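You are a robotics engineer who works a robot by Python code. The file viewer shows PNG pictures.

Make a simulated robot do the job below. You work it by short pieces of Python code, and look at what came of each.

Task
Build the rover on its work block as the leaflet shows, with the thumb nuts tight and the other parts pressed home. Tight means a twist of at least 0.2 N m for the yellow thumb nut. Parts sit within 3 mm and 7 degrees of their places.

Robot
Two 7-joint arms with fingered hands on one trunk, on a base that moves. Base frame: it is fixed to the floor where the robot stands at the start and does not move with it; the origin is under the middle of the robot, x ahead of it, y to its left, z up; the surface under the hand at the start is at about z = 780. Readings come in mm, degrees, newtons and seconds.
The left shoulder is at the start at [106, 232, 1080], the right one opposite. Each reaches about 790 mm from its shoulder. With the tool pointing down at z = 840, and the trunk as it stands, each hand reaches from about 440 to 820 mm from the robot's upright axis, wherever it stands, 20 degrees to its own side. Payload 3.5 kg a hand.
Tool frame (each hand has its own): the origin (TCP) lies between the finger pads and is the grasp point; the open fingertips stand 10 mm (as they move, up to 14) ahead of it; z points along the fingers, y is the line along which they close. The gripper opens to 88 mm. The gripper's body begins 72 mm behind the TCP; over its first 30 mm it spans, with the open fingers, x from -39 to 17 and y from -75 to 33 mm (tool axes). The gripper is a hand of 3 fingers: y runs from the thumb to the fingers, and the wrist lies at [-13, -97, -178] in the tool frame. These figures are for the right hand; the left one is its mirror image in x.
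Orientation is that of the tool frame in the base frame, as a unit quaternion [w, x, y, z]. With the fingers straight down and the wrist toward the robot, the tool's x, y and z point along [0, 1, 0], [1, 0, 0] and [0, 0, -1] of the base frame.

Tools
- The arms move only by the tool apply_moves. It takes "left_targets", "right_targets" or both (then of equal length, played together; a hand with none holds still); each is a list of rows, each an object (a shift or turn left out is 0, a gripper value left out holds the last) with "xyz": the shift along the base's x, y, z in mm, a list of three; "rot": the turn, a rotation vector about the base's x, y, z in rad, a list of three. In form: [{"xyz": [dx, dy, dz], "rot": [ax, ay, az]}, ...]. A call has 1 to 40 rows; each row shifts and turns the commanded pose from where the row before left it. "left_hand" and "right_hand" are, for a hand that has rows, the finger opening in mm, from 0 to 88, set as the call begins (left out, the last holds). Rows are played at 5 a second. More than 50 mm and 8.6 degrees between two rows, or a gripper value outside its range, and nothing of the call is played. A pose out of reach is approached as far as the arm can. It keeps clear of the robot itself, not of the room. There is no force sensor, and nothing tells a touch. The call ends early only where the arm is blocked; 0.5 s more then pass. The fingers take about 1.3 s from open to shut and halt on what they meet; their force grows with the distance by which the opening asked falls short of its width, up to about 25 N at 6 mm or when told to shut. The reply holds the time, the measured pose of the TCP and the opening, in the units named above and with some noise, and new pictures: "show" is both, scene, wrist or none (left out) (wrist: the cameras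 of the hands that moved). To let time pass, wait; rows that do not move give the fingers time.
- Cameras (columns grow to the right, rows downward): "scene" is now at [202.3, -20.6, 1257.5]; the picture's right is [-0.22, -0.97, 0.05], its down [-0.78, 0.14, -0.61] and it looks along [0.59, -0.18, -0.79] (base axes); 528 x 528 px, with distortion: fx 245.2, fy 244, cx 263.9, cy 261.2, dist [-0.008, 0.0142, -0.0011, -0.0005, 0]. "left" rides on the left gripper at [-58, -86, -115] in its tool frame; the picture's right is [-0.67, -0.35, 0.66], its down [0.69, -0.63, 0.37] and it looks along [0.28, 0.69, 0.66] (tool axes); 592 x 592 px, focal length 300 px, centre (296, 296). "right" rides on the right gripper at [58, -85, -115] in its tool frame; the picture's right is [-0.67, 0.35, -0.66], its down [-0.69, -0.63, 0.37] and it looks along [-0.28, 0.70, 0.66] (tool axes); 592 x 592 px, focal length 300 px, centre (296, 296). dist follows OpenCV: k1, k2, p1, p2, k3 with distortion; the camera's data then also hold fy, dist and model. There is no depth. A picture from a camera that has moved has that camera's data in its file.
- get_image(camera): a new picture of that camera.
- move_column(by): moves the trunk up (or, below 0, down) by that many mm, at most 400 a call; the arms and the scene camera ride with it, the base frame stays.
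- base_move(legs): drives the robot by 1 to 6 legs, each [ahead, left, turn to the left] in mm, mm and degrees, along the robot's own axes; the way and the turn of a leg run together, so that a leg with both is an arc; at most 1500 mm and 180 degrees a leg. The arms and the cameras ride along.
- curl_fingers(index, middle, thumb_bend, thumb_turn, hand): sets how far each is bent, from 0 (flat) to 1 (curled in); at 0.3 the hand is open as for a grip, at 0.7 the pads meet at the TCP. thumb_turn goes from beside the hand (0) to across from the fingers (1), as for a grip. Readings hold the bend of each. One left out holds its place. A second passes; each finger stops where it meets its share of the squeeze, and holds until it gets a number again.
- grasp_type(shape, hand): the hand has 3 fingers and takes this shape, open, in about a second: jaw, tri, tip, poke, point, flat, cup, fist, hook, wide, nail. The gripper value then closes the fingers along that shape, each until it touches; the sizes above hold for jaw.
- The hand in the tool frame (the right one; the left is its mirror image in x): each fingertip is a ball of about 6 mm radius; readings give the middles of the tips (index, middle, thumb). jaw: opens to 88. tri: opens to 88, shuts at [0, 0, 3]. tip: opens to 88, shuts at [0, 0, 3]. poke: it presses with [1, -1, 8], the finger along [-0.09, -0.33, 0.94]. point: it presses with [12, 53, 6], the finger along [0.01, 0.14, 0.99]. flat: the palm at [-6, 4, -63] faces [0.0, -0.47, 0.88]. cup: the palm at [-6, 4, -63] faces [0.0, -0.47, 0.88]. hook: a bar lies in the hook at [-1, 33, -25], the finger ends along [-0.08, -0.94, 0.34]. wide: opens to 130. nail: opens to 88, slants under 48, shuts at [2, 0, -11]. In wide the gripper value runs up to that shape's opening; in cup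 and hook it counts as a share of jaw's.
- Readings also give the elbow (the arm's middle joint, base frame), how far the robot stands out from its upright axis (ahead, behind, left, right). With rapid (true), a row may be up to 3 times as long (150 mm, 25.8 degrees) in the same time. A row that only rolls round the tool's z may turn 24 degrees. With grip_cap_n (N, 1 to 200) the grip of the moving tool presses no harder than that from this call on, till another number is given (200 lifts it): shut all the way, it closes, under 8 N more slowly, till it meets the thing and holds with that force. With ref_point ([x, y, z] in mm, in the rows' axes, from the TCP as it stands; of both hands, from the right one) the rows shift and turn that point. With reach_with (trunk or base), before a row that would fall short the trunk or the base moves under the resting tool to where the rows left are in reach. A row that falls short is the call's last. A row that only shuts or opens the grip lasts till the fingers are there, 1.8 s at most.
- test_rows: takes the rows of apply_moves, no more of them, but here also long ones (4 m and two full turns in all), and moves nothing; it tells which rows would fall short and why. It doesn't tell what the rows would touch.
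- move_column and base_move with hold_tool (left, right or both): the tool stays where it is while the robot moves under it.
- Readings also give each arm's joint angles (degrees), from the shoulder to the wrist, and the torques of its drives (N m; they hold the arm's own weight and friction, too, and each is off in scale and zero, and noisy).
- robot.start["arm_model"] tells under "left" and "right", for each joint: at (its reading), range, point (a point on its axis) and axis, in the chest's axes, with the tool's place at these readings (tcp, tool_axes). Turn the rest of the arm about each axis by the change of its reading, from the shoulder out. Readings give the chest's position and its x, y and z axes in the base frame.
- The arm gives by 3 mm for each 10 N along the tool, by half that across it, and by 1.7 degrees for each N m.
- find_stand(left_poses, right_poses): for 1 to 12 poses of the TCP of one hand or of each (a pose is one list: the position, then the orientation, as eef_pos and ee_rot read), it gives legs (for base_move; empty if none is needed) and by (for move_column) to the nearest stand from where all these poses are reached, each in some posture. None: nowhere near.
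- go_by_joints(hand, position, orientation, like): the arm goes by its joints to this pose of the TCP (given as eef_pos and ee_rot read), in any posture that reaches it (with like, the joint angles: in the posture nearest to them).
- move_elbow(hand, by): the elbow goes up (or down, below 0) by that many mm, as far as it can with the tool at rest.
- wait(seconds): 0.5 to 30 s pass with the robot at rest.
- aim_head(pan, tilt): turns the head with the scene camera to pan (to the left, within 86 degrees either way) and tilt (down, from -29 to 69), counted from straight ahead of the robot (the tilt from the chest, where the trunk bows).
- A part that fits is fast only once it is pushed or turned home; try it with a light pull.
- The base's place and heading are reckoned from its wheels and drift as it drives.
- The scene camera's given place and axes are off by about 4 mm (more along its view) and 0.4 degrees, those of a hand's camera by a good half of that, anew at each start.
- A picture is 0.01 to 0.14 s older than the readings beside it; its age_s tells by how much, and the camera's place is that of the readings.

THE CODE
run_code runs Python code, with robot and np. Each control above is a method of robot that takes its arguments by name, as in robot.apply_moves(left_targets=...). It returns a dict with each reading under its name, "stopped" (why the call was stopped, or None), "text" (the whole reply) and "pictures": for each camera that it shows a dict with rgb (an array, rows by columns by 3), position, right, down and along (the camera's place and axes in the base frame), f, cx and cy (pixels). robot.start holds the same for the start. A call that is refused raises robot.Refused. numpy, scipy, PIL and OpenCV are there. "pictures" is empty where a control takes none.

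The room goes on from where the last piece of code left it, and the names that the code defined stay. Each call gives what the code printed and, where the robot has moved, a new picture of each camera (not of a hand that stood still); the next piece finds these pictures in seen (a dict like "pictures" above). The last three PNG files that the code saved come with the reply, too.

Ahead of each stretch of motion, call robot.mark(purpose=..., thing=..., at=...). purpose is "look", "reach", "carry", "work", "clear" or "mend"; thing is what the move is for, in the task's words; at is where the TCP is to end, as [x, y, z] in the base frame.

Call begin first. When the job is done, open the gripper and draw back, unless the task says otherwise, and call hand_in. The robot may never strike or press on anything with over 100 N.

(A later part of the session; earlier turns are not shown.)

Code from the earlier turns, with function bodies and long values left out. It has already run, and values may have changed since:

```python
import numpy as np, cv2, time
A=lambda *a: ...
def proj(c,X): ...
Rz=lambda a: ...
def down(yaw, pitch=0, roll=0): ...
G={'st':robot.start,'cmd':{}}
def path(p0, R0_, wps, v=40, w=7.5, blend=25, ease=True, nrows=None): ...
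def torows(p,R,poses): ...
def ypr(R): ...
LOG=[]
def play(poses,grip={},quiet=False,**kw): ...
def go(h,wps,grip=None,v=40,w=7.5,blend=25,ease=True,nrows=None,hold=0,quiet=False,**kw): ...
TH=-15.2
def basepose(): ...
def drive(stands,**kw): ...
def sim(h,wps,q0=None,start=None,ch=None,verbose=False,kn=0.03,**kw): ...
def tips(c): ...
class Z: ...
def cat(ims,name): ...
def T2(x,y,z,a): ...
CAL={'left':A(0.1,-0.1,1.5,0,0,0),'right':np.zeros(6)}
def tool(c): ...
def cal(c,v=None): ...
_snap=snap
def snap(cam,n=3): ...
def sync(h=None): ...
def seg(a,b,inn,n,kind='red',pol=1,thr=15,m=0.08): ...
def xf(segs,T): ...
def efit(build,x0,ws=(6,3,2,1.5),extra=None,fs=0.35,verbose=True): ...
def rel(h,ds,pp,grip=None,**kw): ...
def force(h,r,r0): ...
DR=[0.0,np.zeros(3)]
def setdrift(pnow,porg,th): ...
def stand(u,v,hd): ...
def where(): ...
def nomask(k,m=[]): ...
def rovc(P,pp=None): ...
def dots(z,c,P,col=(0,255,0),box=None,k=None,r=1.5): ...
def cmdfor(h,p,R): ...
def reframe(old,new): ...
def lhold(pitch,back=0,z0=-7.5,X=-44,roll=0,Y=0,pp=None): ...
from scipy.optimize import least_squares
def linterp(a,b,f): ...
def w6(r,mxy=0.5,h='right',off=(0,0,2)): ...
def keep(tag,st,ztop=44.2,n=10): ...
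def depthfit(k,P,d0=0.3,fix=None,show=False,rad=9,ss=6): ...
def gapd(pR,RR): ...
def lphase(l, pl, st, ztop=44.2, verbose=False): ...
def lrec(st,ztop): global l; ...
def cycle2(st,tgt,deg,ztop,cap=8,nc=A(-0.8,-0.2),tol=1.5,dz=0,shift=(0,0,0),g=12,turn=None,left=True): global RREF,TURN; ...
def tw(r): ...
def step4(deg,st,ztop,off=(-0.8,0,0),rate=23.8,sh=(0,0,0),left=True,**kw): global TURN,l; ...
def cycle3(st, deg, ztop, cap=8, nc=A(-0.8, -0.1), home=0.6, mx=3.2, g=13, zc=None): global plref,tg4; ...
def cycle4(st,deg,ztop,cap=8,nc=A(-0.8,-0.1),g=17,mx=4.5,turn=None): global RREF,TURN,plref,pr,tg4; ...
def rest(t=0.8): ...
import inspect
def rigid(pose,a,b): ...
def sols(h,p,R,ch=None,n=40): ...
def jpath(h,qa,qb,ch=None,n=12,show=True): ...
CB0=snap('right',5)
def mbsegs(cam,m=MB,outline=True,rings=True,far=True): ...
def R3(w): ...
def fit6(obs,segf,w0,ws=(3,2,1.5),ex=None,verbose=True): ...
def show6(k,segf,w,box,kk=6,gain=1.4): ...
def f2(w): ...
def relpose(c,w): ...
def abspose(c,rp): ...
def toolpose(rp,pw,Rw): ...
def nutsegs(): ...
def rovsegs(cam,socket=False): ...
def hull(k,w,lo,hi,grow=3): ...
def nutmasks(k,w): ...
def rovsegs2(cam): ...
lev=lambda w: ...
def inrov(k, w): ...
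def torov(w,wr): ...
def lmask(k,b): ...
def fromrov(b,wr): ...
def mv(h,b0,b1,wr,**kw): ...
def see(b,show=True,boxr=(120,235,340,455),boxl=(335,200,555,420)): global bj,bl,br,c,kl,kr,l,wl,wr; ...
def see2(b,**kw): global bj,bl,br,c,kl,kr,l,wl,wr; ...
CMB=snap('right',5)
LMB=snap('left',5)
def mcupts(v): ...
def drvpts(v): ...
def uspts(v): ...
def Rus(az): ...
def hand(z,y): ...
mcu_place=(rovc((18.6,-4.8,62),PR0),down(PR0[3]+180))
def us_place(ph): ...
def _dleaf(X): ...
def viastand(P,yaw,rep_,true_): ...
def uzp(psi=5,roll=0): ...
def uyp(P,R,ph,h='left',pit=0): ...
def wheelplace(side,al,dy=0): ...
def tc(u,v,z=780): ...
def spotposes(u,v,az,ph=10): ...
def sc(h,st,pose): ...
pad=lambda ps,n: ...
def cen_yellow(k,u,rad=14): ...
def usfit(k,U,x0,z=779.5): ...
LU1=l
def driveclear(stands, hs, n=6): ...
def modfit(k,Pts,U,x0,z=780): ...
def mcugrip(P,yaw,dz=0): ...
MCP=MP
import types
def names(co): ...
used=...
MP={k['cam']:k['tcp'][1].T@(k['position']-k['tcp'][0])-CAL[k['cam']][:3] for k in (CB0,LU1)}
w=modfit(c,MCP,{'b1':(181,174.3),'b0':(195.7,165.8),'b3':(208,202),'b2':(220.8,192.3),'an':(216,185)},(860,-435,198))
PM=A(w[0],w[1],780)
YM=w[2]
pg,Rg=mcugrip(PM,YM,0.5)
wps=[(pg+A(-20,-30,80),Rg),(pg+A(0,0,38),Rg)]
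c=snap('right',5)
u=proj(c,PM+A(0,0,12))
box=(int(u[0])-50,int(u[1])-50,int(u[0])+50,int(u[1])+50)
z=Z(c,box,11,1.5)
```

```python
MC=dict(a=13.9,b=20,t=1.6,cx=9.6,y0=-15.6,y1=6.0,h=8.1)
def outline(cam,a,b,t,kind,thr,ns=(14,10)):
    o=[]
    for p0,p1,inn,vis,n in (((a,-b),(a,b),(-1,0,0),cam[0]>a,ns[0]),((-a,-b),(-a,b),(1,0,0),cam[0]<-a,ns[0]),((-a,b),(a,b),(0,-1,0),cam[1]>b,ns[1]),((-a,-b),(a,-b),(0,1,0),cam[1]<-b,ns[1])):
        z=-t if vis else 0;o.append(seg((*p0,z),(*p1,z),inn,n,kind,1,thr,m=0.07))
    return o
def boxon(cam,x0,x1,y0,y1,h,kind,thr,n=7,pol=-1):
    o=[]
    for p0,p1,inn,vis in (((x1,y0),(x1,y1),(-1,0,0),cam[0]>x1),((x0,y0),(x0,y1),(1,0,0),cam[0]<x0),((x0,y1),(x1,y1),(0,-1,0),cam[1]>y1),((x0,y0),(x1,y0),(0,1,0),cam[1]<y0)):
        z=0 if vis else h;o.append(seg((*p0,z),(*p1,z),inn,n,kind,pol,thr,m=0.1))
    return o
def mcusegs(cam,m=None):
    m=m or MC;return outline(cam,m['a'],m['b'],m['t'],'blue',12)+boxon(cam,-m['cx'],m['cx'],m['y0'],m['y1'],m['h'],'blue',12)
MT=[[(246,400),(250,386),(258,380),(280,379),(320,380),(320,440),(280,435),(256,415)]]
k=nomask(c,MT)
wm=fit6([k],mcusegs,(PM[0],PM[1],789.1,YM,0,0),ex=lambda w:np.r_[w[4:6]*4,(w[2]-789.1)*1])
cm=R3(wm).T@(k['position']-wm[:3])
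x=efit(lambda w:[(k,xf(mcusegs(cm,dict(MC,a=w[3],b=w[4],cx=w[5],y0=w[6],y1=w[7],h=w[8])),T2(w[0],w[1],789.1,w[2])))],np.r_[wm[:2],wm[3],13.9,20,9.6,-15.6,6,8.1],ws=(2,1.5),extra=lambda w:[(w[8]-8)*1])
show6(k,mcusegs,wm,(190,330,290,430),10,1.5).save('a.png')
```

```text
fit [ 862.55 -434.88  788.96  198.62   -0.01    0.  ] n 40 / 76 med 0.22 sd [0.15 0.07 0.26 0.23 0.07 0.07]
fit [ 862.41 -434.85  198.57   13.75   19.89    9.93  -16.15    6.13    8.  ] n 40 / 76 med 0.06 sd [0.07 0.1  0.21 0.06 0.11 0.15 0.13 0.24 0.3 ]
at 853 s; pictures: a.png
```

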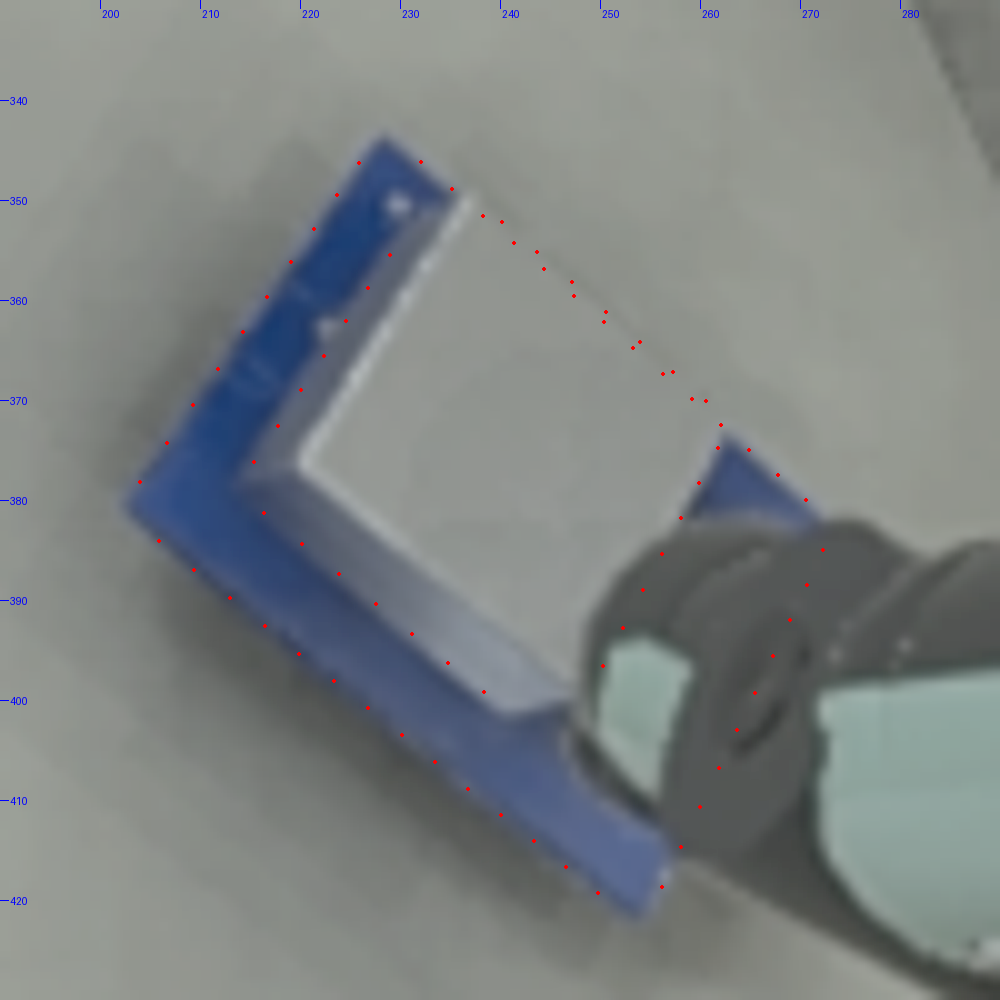

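```python
MC.update(a=13.9,b=20,cx=10,y0=-16.1,y1=6.1,h=8)
wm=fit6([k],mcusegs,wm,ex=lambda w:np.r_[w[4:6]*4,(w[2]-789.1)*0.5])
Rg=down(wm[3]-180);pg=wm[:3]+Rz(wm[3])@A(0,-5,9.5)+Rg[:,0]*1.7+Rg[:,1]*0.4
p,R=cmdfor('right',pg,Rg)
r=go('right',[(p,R)],v=12)
c=snap('right',4);MT2=MT+[[(280,315),(325,262),(400,235),(400,330),(305,347),(285,330)]]
wm2=fit6([nomask(c,MT2)],mcusegs,wm,ex=lambda w:np.r_[w[4:6]*4])
print(((tips(c)-wm2[:3])@R3(wm2)).round(1))
show6(c,mcusegs,wm2,(220,300,340,420),8,1.5).save('a.png')
```

```text
fit [ 862.73 -434.92  788.69  198.57   -0.01    0.  ] n 40 / 76 med 0.05 sd [0.21 0.08 0.38 0.2  0.07 0.07]
t=854.2 right p=[ 862.4 -430.2  797.1] ypr=[18.7 -0.1 -0.1] err=[ 2.1 -1.2 -0.1] rerr=[-0.2 -0.   0.1] w=34.7 q=[54, 69, -33, 59, 72, -67, 56] stop=None
fit [ 863.75 -435.75  787.92  198.24   -0.      0.  ] n 29 / 76 med 0.06 sd [0.25 0.07 0.33 0.22 0.07 0.07]
[[-23.3 -10.6   5.9]
 [-24.1   3.3   5.6]
 [ 24.1  -5.8   7.3]]
at 854 s; pictures: scene, right, a.png
```

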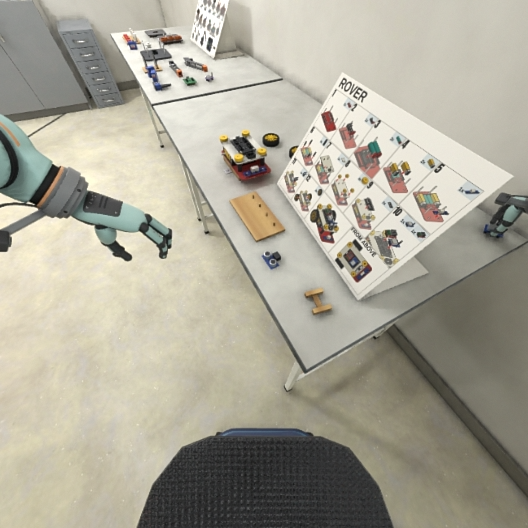

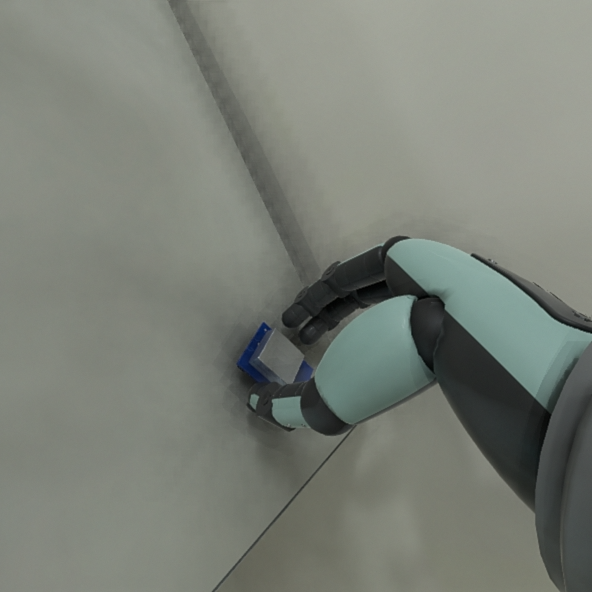

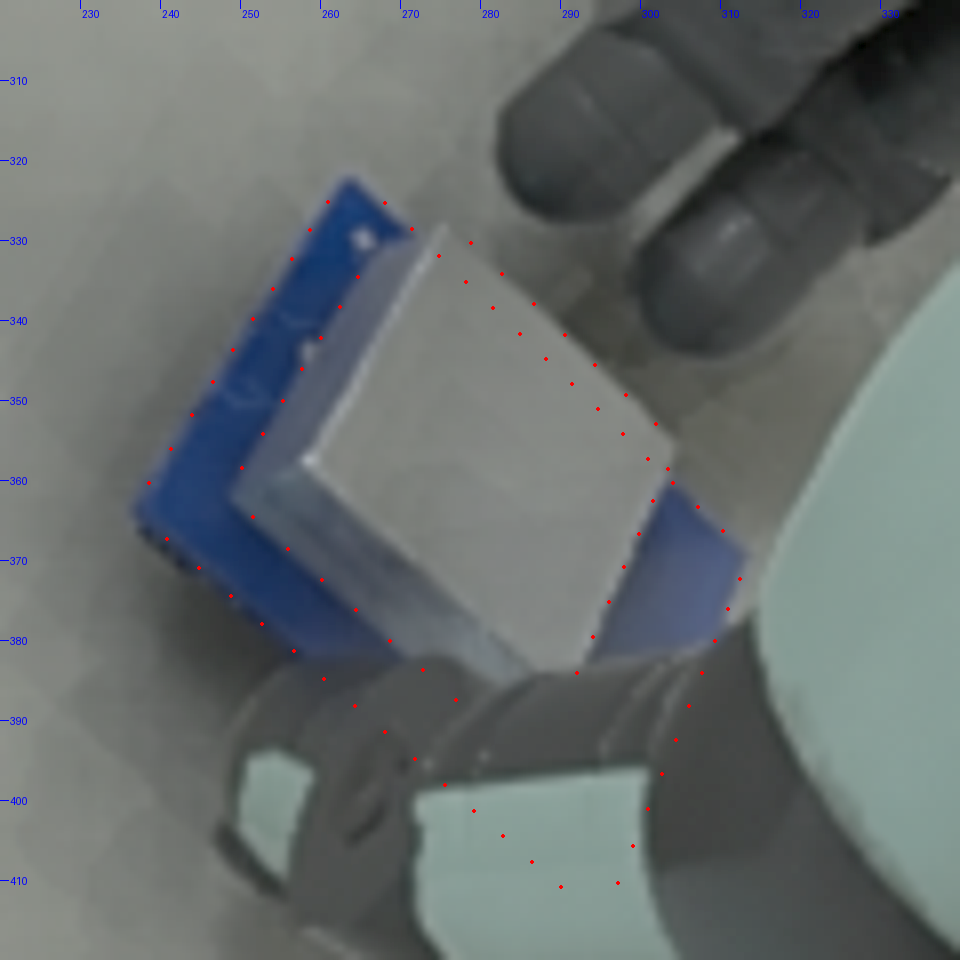

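```python
r=rel('right',[(0,-1.3,0)]*7,wm2,grip=13,grip_cap_n=10);print(r['right_fingertips'])
c=snap('right',4);MT3=[[(250,392),(256,376),(275,370),(305,374),(318,365),(330,440),(280,435),(256,410)],[(274,322),(325,262),(400,235),(400,330),(305,356),(292,350),(278,337)]]
wm3=fit6([nomask(c,MT3)],mcusegs,wm2,ex=lambda w:np.r_[w[4:6]*0.3])
print(((tips(c)-wm3[:3])@R3(wm3)).round(1))
show6(c,mcusegs,wm3,(220,300,340,420),8,1.5).save('a.png')
```

```text
t=855.9 right p=[ 861.2 -428.1  799.5] ypr=[18.7 -0.  -0.2] err=[ 1.3 -0.3  2.3] rerr=[-0.2 -0.1  0.1] w=17.2 q=[54, 69, -33, 59, 72, -67, 56] stop=None
[[5.0, 12.8, 3.3], [-8.8, 14.4, 3.3], [-0.5, -16.0, 1.8]]
fit [ 867.49 -434.67  785.23  197.99    0.22    0.04] n 26 / 76 med 0.03 sd [1.01 0.18 1.33 0.42 0.85 0.62]
[[ -8.8 -13.3  10.9]
 [-10.6   0.4  10.9]
 [ 19.9  -7.5  12.5]]
at 856 s; pictures: scene, right, a.png
```

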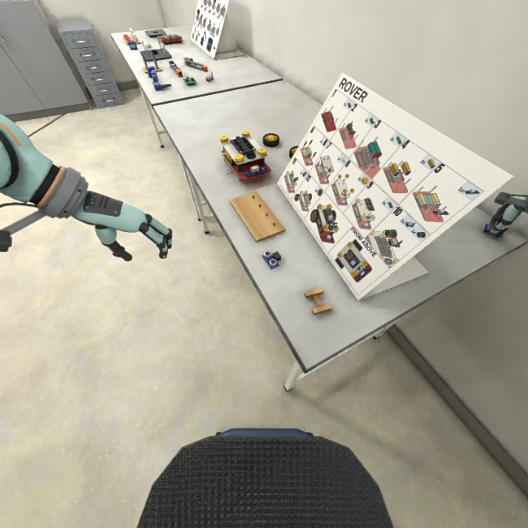

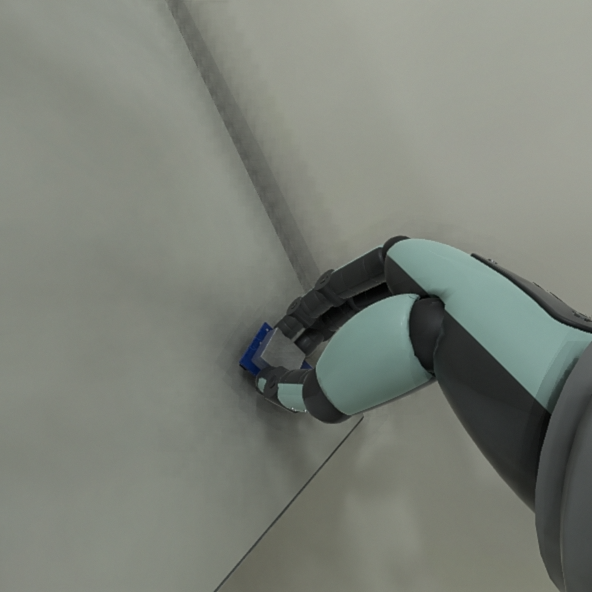

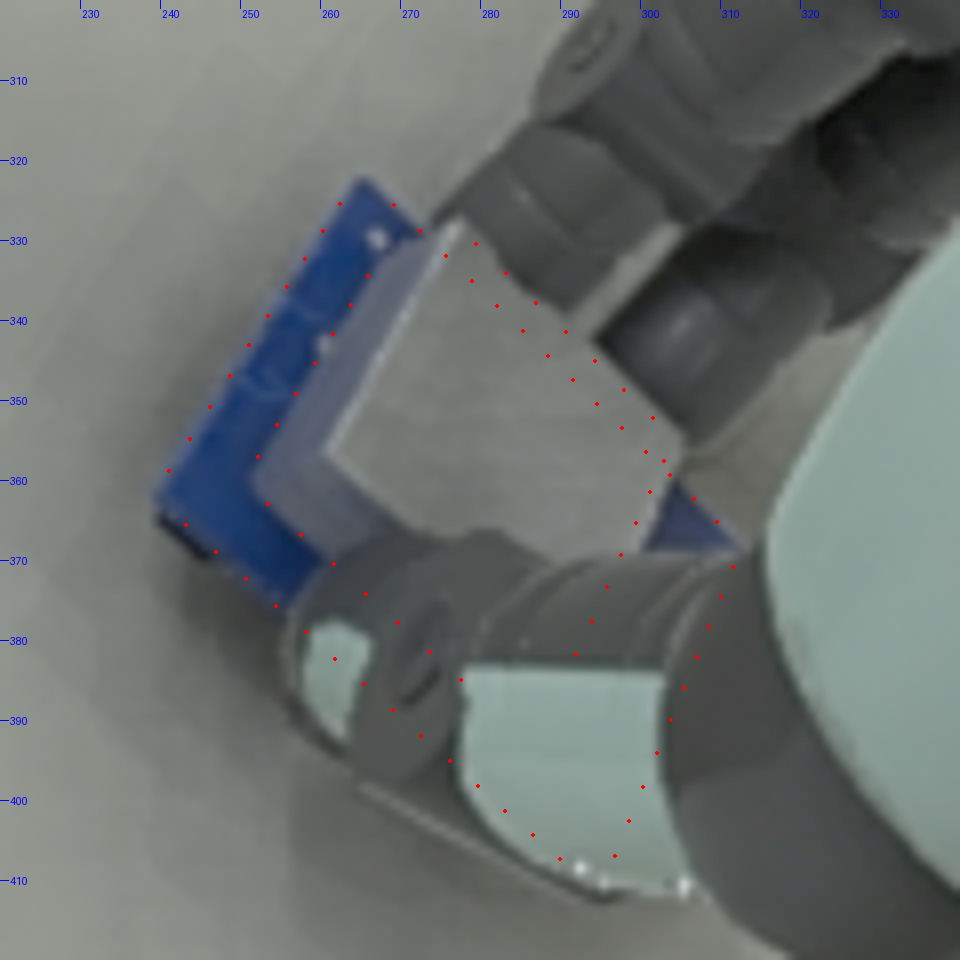

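```python
MCP={'b0':(-13.9,-20,0),'b1':(13.9,-20,0),'b2':(-13.9,20,0),'b3':(13.9,20,0),'c0':(-10,-16.1,0),'c1':(10,-16.1,0),'t0':(-10,-16.1,8),'t1':(10,-16.1,8),'t2':(-10,6.1,8),'t3':(10,6.1,8),'an':(6.1,13,20)}
U={'b0':(265,322.3),'b1':(239,361.7),'t0':(277.3,327.3),'t1':(260.3,356.5),'t2':(305.7,355),'c1':(251,360.3)}
def ptfit(k,Pts,U,w0,ex=None):
    s_=least_squares(lambda w:np.r_[np.concatenate([proj(k,w[:3]+R3(w)@A(Pts[n]))-A(u) for n,u in U.items()]),ex(w) if ex else []],A(w0));print('ptfit',s_.x.round(2),np.abs(s_.fun).max().round(2));return s_.x
w=ptfit(c,MCP,U,wm2,lambda w:w[4:6]*0.1);print(((tips(c)-w[:3])@R3(w)).round(1))
T_=tips(c)
w=ptfit(c,MCP,U,wm2,lambda w:np.r_[w[4:6]*0.1,(((T_-w[:3])@R3(w))[:,0]@A(.25,.25,.5))*1]);print(((tips(c)-w[:3])@R3(w)).round(1))
print(force('right',G['st'],LOG[-2]))
```

```text
ptfit [ 863.36 -433.98  790.3   197.43   -2.1     0.81] 1.29
[[-12.1 -11.4   6.5]
 [-14.1   2.3   6.4]
 [ 16.6  -5.3   6.8]]
ptfit [ 861.8  -433.67  792.02  197.25   -3.1     0.5 ] 1.09
[[-13.5 -10.8   4.9]
 [-15.4   3.    5. ]
 [ 15.2  -4.6   4.9]]
[-1.9 -1.  -1.9]
at 856 s; pictures: none, as the robot has not moved
```

```python
robot.mark(purpose='carry',thing='microcontroller module',at=list(map(float,mcu_place[0].round(0))))
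pc,Rc=G['cmd']['right'];b=basepose()
r=play({'right':[(pc+A(0,0,4),Rc),(pc+A(0,0,11),Rc),(pc+A(-2,-2,22),Rc)]});print(r['right_fingertips'])
c=snap('right',4);CM2=c;Z(c,(220,300,340,420),8,1.5).save('a.png')
pRt=A(b[0],b[1],0)+Rz(b[2])@A(410,-500,900);RRt=down(b[2]-15)
qR=sim('right',[(pc+A(-25,-30,70),Rc),(pRt,RRt)])
W_=(-990,660,-27)
driveclear([stand(*W_)],{'left':(*G['cmd']['left'],A(G['st']['left_joint angles'])),'right':(pRt,RRt,qR)},n=8)
```

```text
t=856.9 right p=[ 859.8 -428.4  820.4] ypr=[18.7 -0.  -0.1] err=[1.9 1.3 1.2] rerr=[-0.2 -0.1  0.2] w=17.2 q=[55, 71, -32, 62, 74, -70, 57] stop=None
[[3.8, 12.7, 2.5], [-8.9, 14.1, 2.9], [-0.5, -16.0, 1.8]]
sim right rows 9 ok True clear leaf/wall/table [72. 36. 97.] jointmargin 9 q [ 28. 138. -50. 123.  88. -15.  55.] elbow [ 445. -792. 1265.]
[-862. -233.] 47 edge 310 leg 395 left [353. 793. 242.] right [144. 203. 190.]
[-940. -141.] 38 edge 316 leg 398 left [362. 795. 243.] right [132. 268. 196.]
[-1003.   -38.] 28 edge 348 leg 419 left [360. 785. 236.] right [124. 333. 197.]
[-1048.    74.] 19 edge 391 leg 453 left [348. 762. 223.] right [119. 398. 193.]
[-1075.   192.] 10 edge 418 leg 498 left [326. 726. 209.] right [120. 461. 185.]
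[-1082.   313.] 1 edge 425 leg 550 left [307. 680. 197.] right [131. 520. 174.]
[-1070.   433.] -9 edge 413 leg 606 left [293. 623. 194.] right [152. 574. 166.]
[-1039.   550.] -18 edge 382 leg 663 left [284. 545. 194.] right [179. 622. 165.]
[-990.  660.] -27 edge 333 leg 720 left [278. 458. 194.] right [211. 663. 167.]
at 857 s; pictures: scene, right, a.png
```

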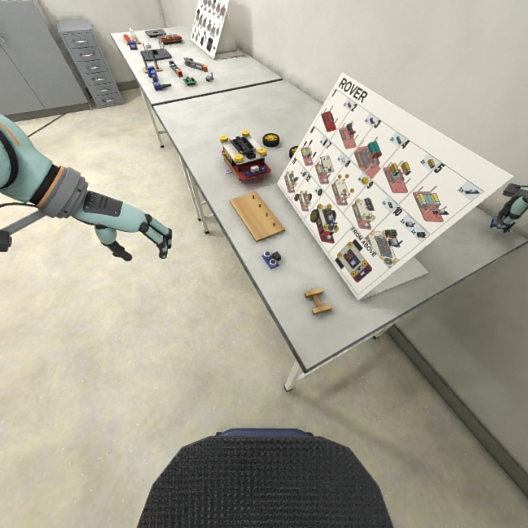

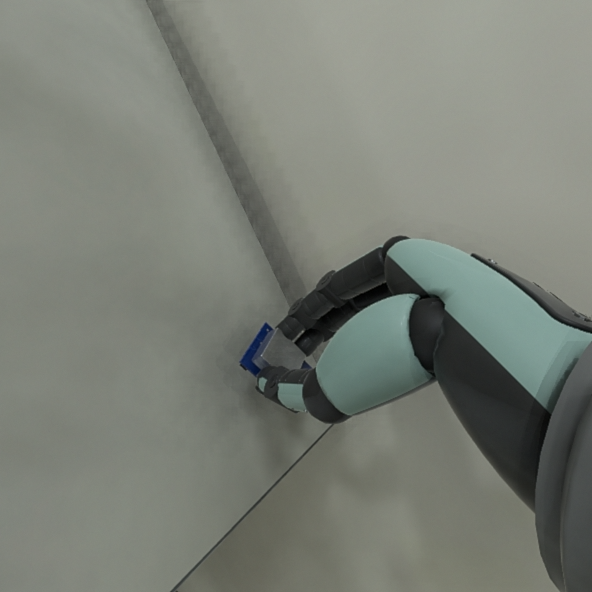

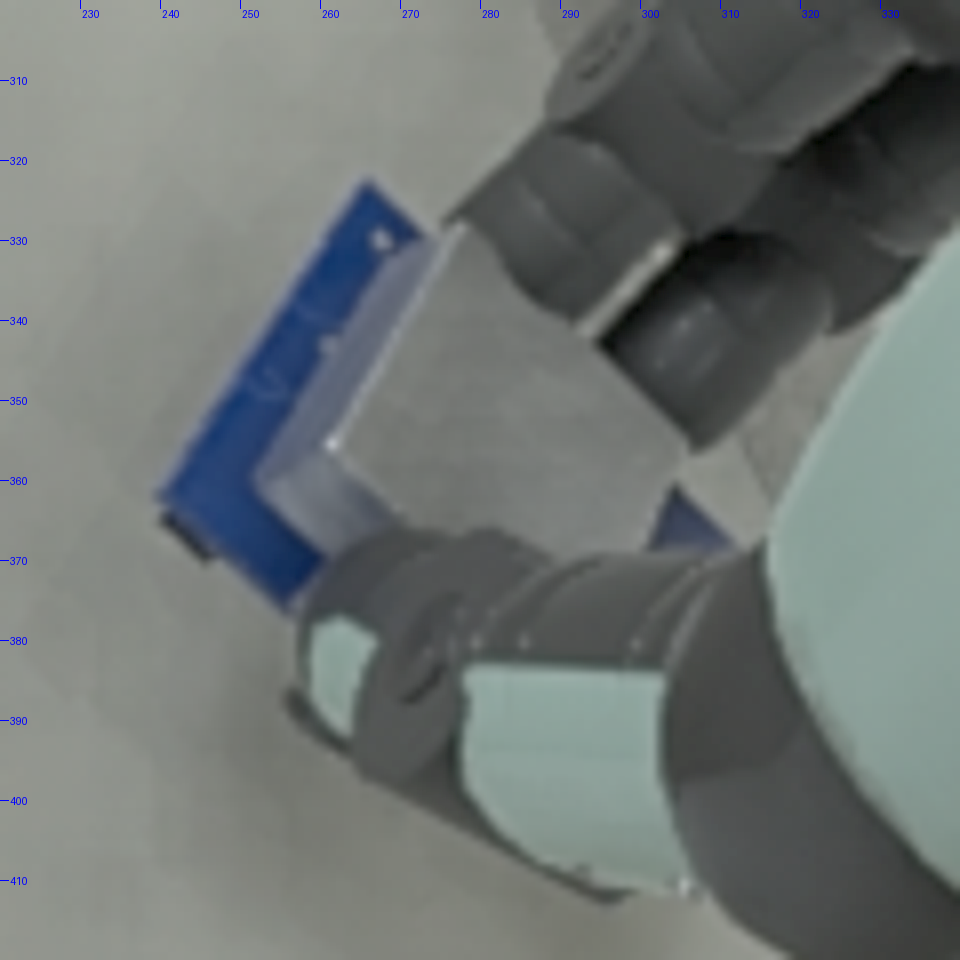

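```python
pc,Rc=G['cmd']['right']
pRt=A(b[0],b[1],0)+Rz(b[2])@A(445,-540,880);RRt=down(b[2]-18)
wps=[(pc+A(-25,-25,40),Rc),(pRt,RRt)];qR=sim('right',wps)
r=go('right',wps,v=30);print(r['right_fingertips'])
c=snap('right',4);cat([Z(CM2,(230,310,330,400),8,1.5).im,Z(c,(230,310,330,400),8,1.5).im],'a.png')
driveclear([stand(*W_)],{'right':(pRt,RRt,A(r['right_joint angles']))},n=8)
```

```text
sim right rows 7 ok True clear leaf/wall/table [85. 38. 97.] jointmargin 17 q [ 17. 130. -40. 110.  96. -17.  48.] elbow [ 480. -782. 1235.]
t=859.2 right p=[ 719.1 -562.6  879.5] ypr=[34.8  0.   0.4] err=[ 0.2  0.5 -0.5] rerr=[ 0.3  0.2 -0.2] w=17.2 q=[20, 130, -43, 111, 96, -18, 47] stop=None
[[3.8, 12.7, 2.5], [-8.9, 14.1, 2.9], [-0.5, -16.0, 1.8]]
[-862. -233.] 47 edge 310 leg 395 right [130. 151. 167.]
[-940. -141.] 38 edge 316 leg 398 right [129. 214. 177.]
[-1003.   -38.] 28 edge 348 leg 419 right [137. 280. 183.]
[-1048.    74.] 19 edge 391 leg 453 right [131. 346. 184.]
[-1075.   192.] 10 edge 418 leg 498 right [126. 412. 178.]
[-1082.   313.] 1 edge 425 leg 550 right [125. 476. 167.]
[-1070.   433.] -9 edge 413 leg 606 right [134. 535. 155.]
[-1039.   550.] -18 edge 382 leg 663 right [153. 590. 146.]
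[-990.  660.] -27 edge 333 leg 720 right [180. 637. 145.]
at 859 s; pictures: scene, right, a.png
```

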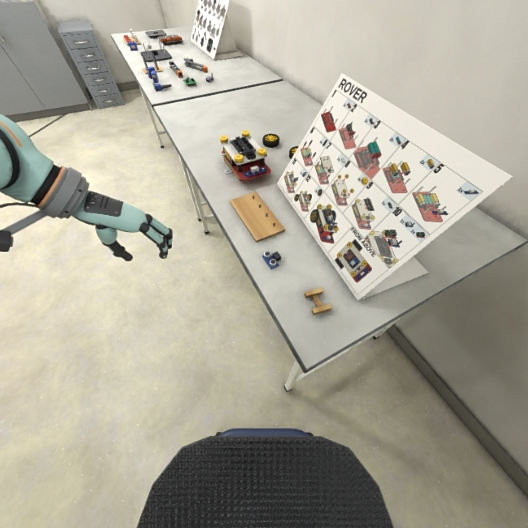

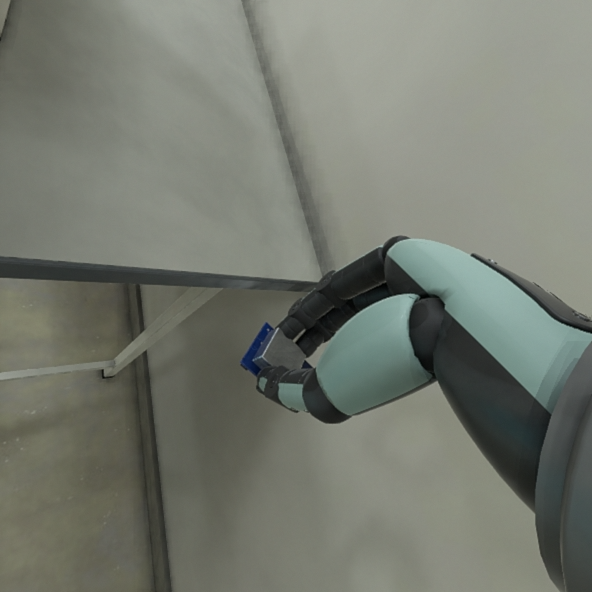

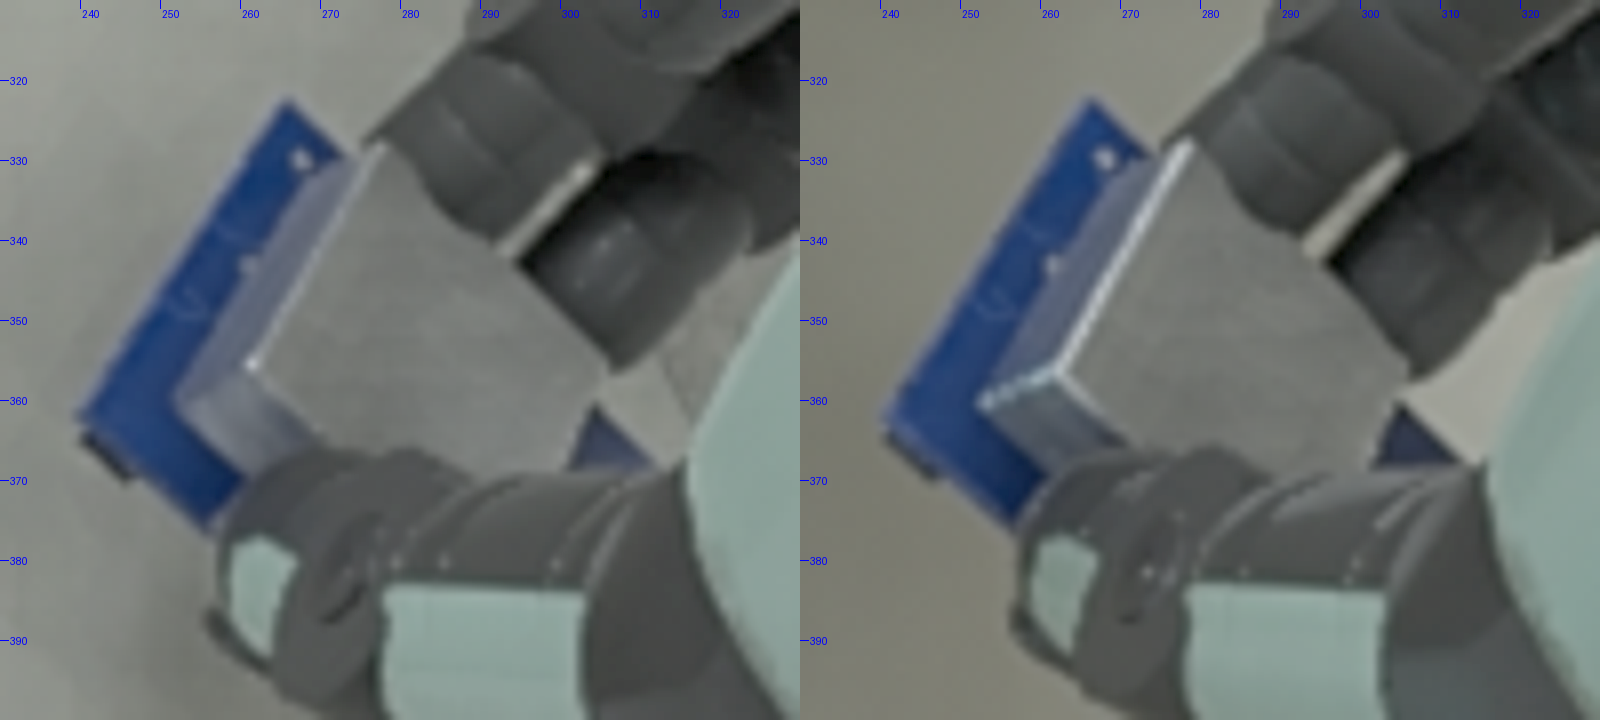

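```python
r=drive([stand(-990,670,-29)]);where()
s=snap('scene',4);l=snap('left',4);c=snap('right',4);print(r['right_fingertips'])
cat([Z(CM2,(230,310,330,400),6,1.5).im,Z(c,(230,310,330,400),6,1.5).im],'a.png')
```

```text
base [ 21.8 341.3 -19.1] t 864.4 stop None out [496.0, 246.0, 568.0, 578.0]
table-frame stand [-1007.   691.] -25.2
[[5.6, 12.7, 3.6], [-9.3, 11.9, 3.5], [-0.5, -16.0, 1.8]]
at 864 s; pictures: scene, right, left, a.png
```

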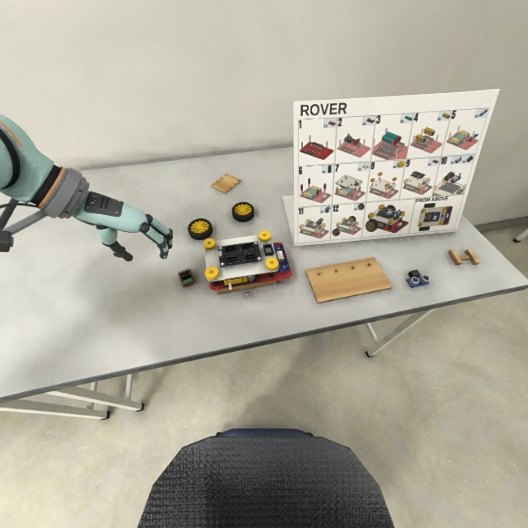

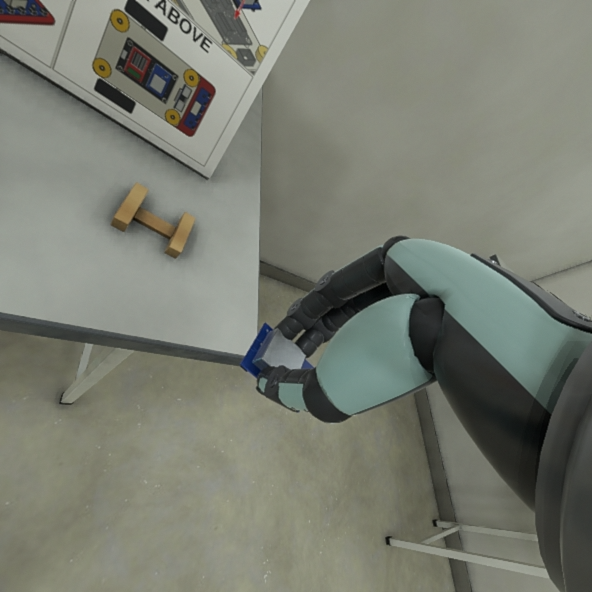

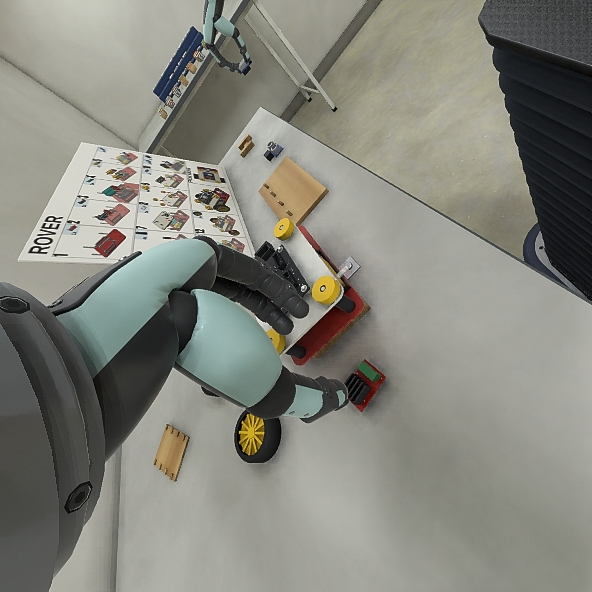

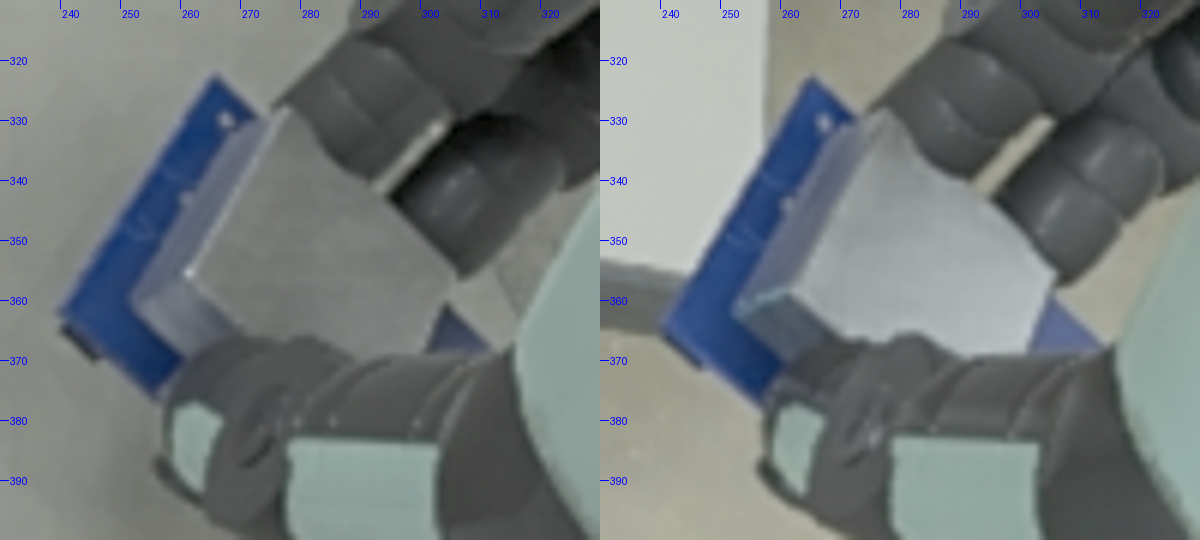

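```python
cat([Z(s,(190,215,310,305),8,1.2).im,Z(l,(250,205,400,425),4,1.3).im],'a.png')
NP=[(-58,36.5,44.2),(58,36.5,44.2),(-58,-35.5,44.2),(58,-35.5,44.2)]
U=[(209,242.3),(264.3,235),(212,272),(271.7,262.7)]
s_=least_squares(lambda w:np.concatenate([proj(s,A(w[0],w[1],811)+Rz(w[2])@A(P))-A(u) for P,u in zip(NP,U)]),(500,200,-100));print(s_.x,np.abs(s_.fun).max())
w0=A(s_.x[0],s_.x[1],809.5,s_.x[2],0,0)
for P,u in zip(NP,U): print(proj(l,w0[:3]+Rz(w0[3])@A(P)).round(1))
```

```text
[523.46 216.03 -98.22] 1.1500155895329272
[269.3 338.1]
[242.3 270.6]
[320.  286.8]
[279.9 227. ]
at 864 s; pictures: a.png
```

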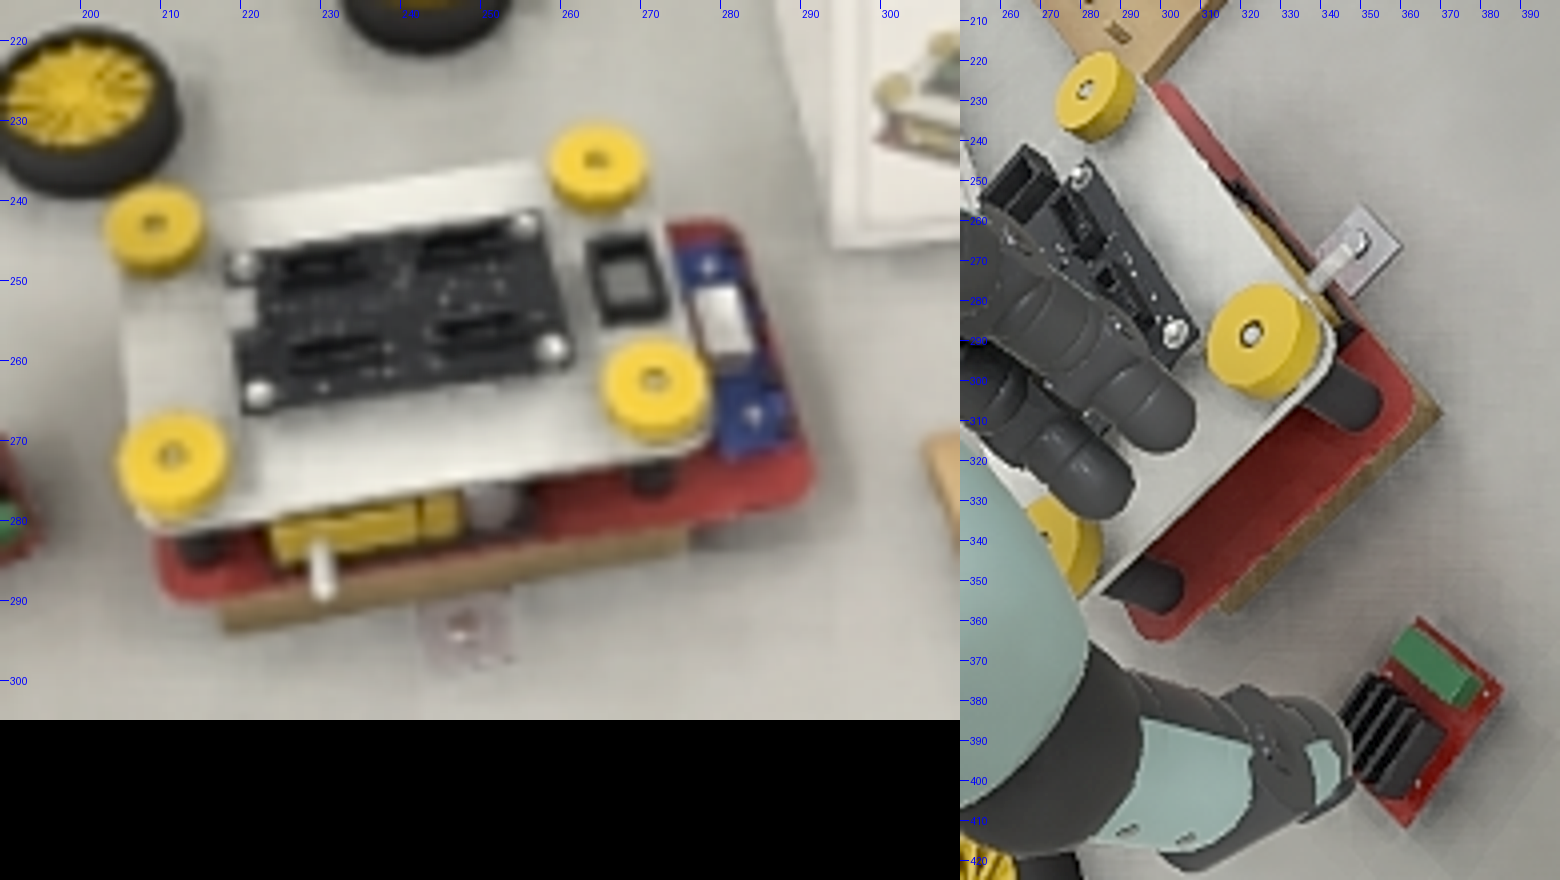

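```python
RP_={'a':(-58,-35.5,44.2),'b':(58,-35.5,44.2),'c':(-37.2,-20.2,43.3),'d':(36.4,-20.2,43.3),'e':(-58,36.5,44.2)}
wl=ptfit(l,RP_,{'a':(322.8,288.7),'b':(281.5,227.5),'c':(303.8,287.8),'d':(280.3,248.7)},w0,lambda w:np.r_[w[4:6]*5,(w[2]-809.5)*2])
PL0=wl[:4].copy();PR0=wl[:4]+A(-2,-2,2,0.4);wr=np.r_[PR0,0,0];RR=Rz(PR0[3])
setdrift(PR0[:3],(480,128,811),PR0[3]+105.4);where();TU=TH+DR[0]
U={'b0':(265.3,322.5),'b1':(240,363.7),'t0':(277.3,328),'t1':(261.8,358.3),'t2':(306,355),'c1':(252.3,361.8)}
pn,Rn=tool(c);T_=tips(c);w_=np.r_[pn+A(0,0,-9),ypr(Rn)[0]+180,0,0]
wm=ptfit(c,MCP,U,w_,lambda w:np.r_[w[4:6]*0.1,(((T_-w[:3])@R3(w))[:,0]@A(.25,.25,.5))*1]);print(((T_-wm[:3])@R3(wm)).round(1));RPM=relpose(c,wm)
XF=18.2;XR=-17.2
pT,RT=toolpose((RPM[0],A([[0,-1,0],[-1,0,0],[0,0,-1]])),rovc((XF,0.3,68),PR0),RR);print(pT,ypr(RT))
pc,Rc=G['cmd']['right']
wpr=[(tc(-590,260,895),down(20)),(pT+A(-25,-50,18),down(68)),(pT,RT)]
sim('right',wpr,v=40,w=8)
pO,RO=lhold(34,0,z0=12,X=-92,Y=-5,pp=PL0);pl_,Rl_=G['cmd']['left']
wpl=[(pO+Rz(PL0[3])@A(-22,0,35),linterp((pl_,Rl_),(pO,RO),0.8)[1]),(pO,RO)];sim('left',wpl,verbose=True)
psr=path(pc,Rc,wpr,v=40,w=8);psl=path(pl_,Rl_,wpl,v=25,w=6);n=max(len(psl),len(psr))
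print(n,robot.test_rows(left_targets=torows(pl_,Rl_,pad(psl,n)),right_targets=torows(pc,Rc,pad(psr,n)))['text'])
```

```text
ptfit [523.03 221.07 809.49 -98.18   0.01  -0.01] 0.86
drift 7.6 [62.2 28.6  0. ]
table-frame stand [-1010.   677.] -26.7
ptfit [ 261.03 -322.66  871.19  143.09   -3.07   -1.14] 1.37
[[-14.1 -11.2   3.9]
 [-13.2   3.7   4.2]
 [ 14.7  -5.3   4.2]]
[513.51 203.27 886.39] [82.22 -0.    0.  ]
sim right rows 18 ok True clear leaf/wall/table [136. 451. 145.] jointmargin 19 q [ 83.  33. -51.  86. 122. -90. -11.] elbow [297. -72. 997.]
[512. 375. 926.] [-96.   1.  -1.] True [ 67.  84. -43. 119. 133. -71.  -9.] [299. 474. 191.] [ 418.  733. 1076.]
[514. 372. 921.] [-91.   3.  -4.] True [ 64.  84. -42. 119. 132. -68.  -7.] [294. 473. 186.] [ 415.  736. 1072.]
[516. 368. 915.] [-85.   6.  -7.] True [ 61.  84. -41. 119. 130. -63.  -4.] [289. 473. 179.] [ 410.  741. 1067.]
[518. 365. 909.] [-79.   8. -11.] True [ 58.  85. -40. 119. 128. -58.  -1.] [285. 474. 172.] [ 406.  745. 1061.]
[520. 361. 903.] [-73.  10. -15.] True [ 55.  85. -40. 120. 125. -53.   3.] [281. 477. 162.] [ 402.  749. 1056.]
[522. 357. 896.] [-66.  11. -19.] True [ 52.  85. -39. 120. 122. -47.   7.] [277. 479. 152.] [ 397.  753. 1051.]
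[524. 354. 890.] [-60.  12. -23.] True [ 50.  85. -39. 121. 119. -42.  12.] [274. 475. 142.] [ 393.  756. 1047.]
[526. 350. 884.] [-53.  12. -28.] True [ 48.  85. -39. 122. 114. -36.  18.] [272. 471. 132.] [ 390.  759. 1043.]
[528. 347. 877.] [-47.  12. -32.] True [ 46.  85. -40. 123. 107. -31.  26.] [270. 469. 122.] [ 387.  761. 1040.]
[530. 343. 871.] [-40.  11. -36.] True [ 45.  85. -42. 124.  98. -26.  37.] [268. 467. 112.] [ 385.  762. 1038.]
[532. 339. 865.] [-34.  10. -41.] True [ 44.  84. -43. 125.  84. -22.  53.] [266. 466. 102.] [ 384.  763. 1033.]
[533. 336. 858.] [-28.   8. -45.] True [ 39.  82. -40. 125.  70. -23.  70.] [264. 466.  92.] [ 380.  764. 1016.]
[534. 330. 849.] [-21.   6. -48.] True [ 33.  76. -34. 126.  59. -27.  84.] [260. 467.  79.] [371. 762. 982.]
[533. 322. 837.] [-15.   4. -52.] True [ 27.  69. -29. 127.  52. -34.  94.] [254. 468.  64.] [358. 755. 942.]
[532. 316. 827.] [-11.   1. -55.] True [ 24.  62. -26. 127.  47. -39. 100.] [249. 469.  52.] [344. 746. 910.]
[531. 313. 821.] [ -8.  -0. -56.] True [ 22.  58. -25. 127.  45. -42. 102.] [246. 470.  46.] [335. 739. 891.]
sim left rows 16 ok True clear leaf/wall/table [246. 466.  46.] jointmargin 17 q [ 22.  58. -25. 127.  45. -42. 102.] elbow [335. 739. 891.]
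19 every row is in reach
left fingertips at the last pose, as now bent (base frame): [[558.0, 304.0, 825.0], [559.0, 311.0, 812.0], [504.0, 315.0, 820.0]]
right fingertips at the last pose, as now bent (base frame): [[511.0, 215.0, 885.0], [525.0, 214.0, 885.0], [512.0, 188.0, 886.0]]
at 864 s; pictures: scene
```

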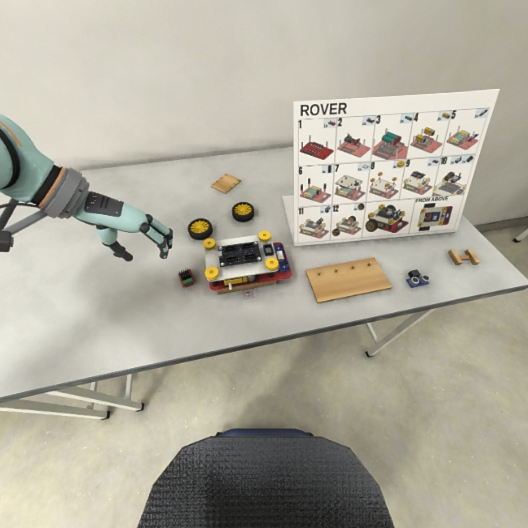

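```python
pO,RO=lhold(34,0,z0=17,X=-90,Y=-5,pp=PL0)
wpl=[(pO+Rz(PL0[3])@A(-22,0,35),linterp((pl_,Rl_),(pO,RO),0.8)[1]),(pO,RO)];psl=path(pl_,Rl_,wpl,v=25,w=6)
robot.mark(purpose='carry',thing='microcontroller module',at=list(map(float,(pT-A(0,0,18)).round(0))))
r=play({'left':psl,'right':psr});print(r['right_fingertips'])
c=snap('right',5);l=snap('left',5)
cat([Z(c,(150,250,380,480),4,1.4).im,Z(l,(300,150,530,380),4,1.4).im],'a.png')
```

```text
t=869.3 left p=[532.1 311.3 827.6] ypr=[ -8.2  -0.2 -56.3] err=[1.3 0.4 1.1] rerr=[-0.3  0.2  0. ] w=41.7 q=[24, 62, -28, 129, 42, -41, 109] stop=None
t=869.3 right p=[513.  203.  886.6] ypr=[82.4  0.2  0.1] err=[-0.5 -0.3  0.2] rerr=[0.2 0.1 0.2] w=15.6 q=[83, 33, -50, 87, 122, -90, -10] stop=None
[[5.6, 12.7, 3.6], [-9.3, 11.9, 3.5], [-0.5, -16.0, 1.8]]
at 869 s; pictures: scene, right, left, a.png
```

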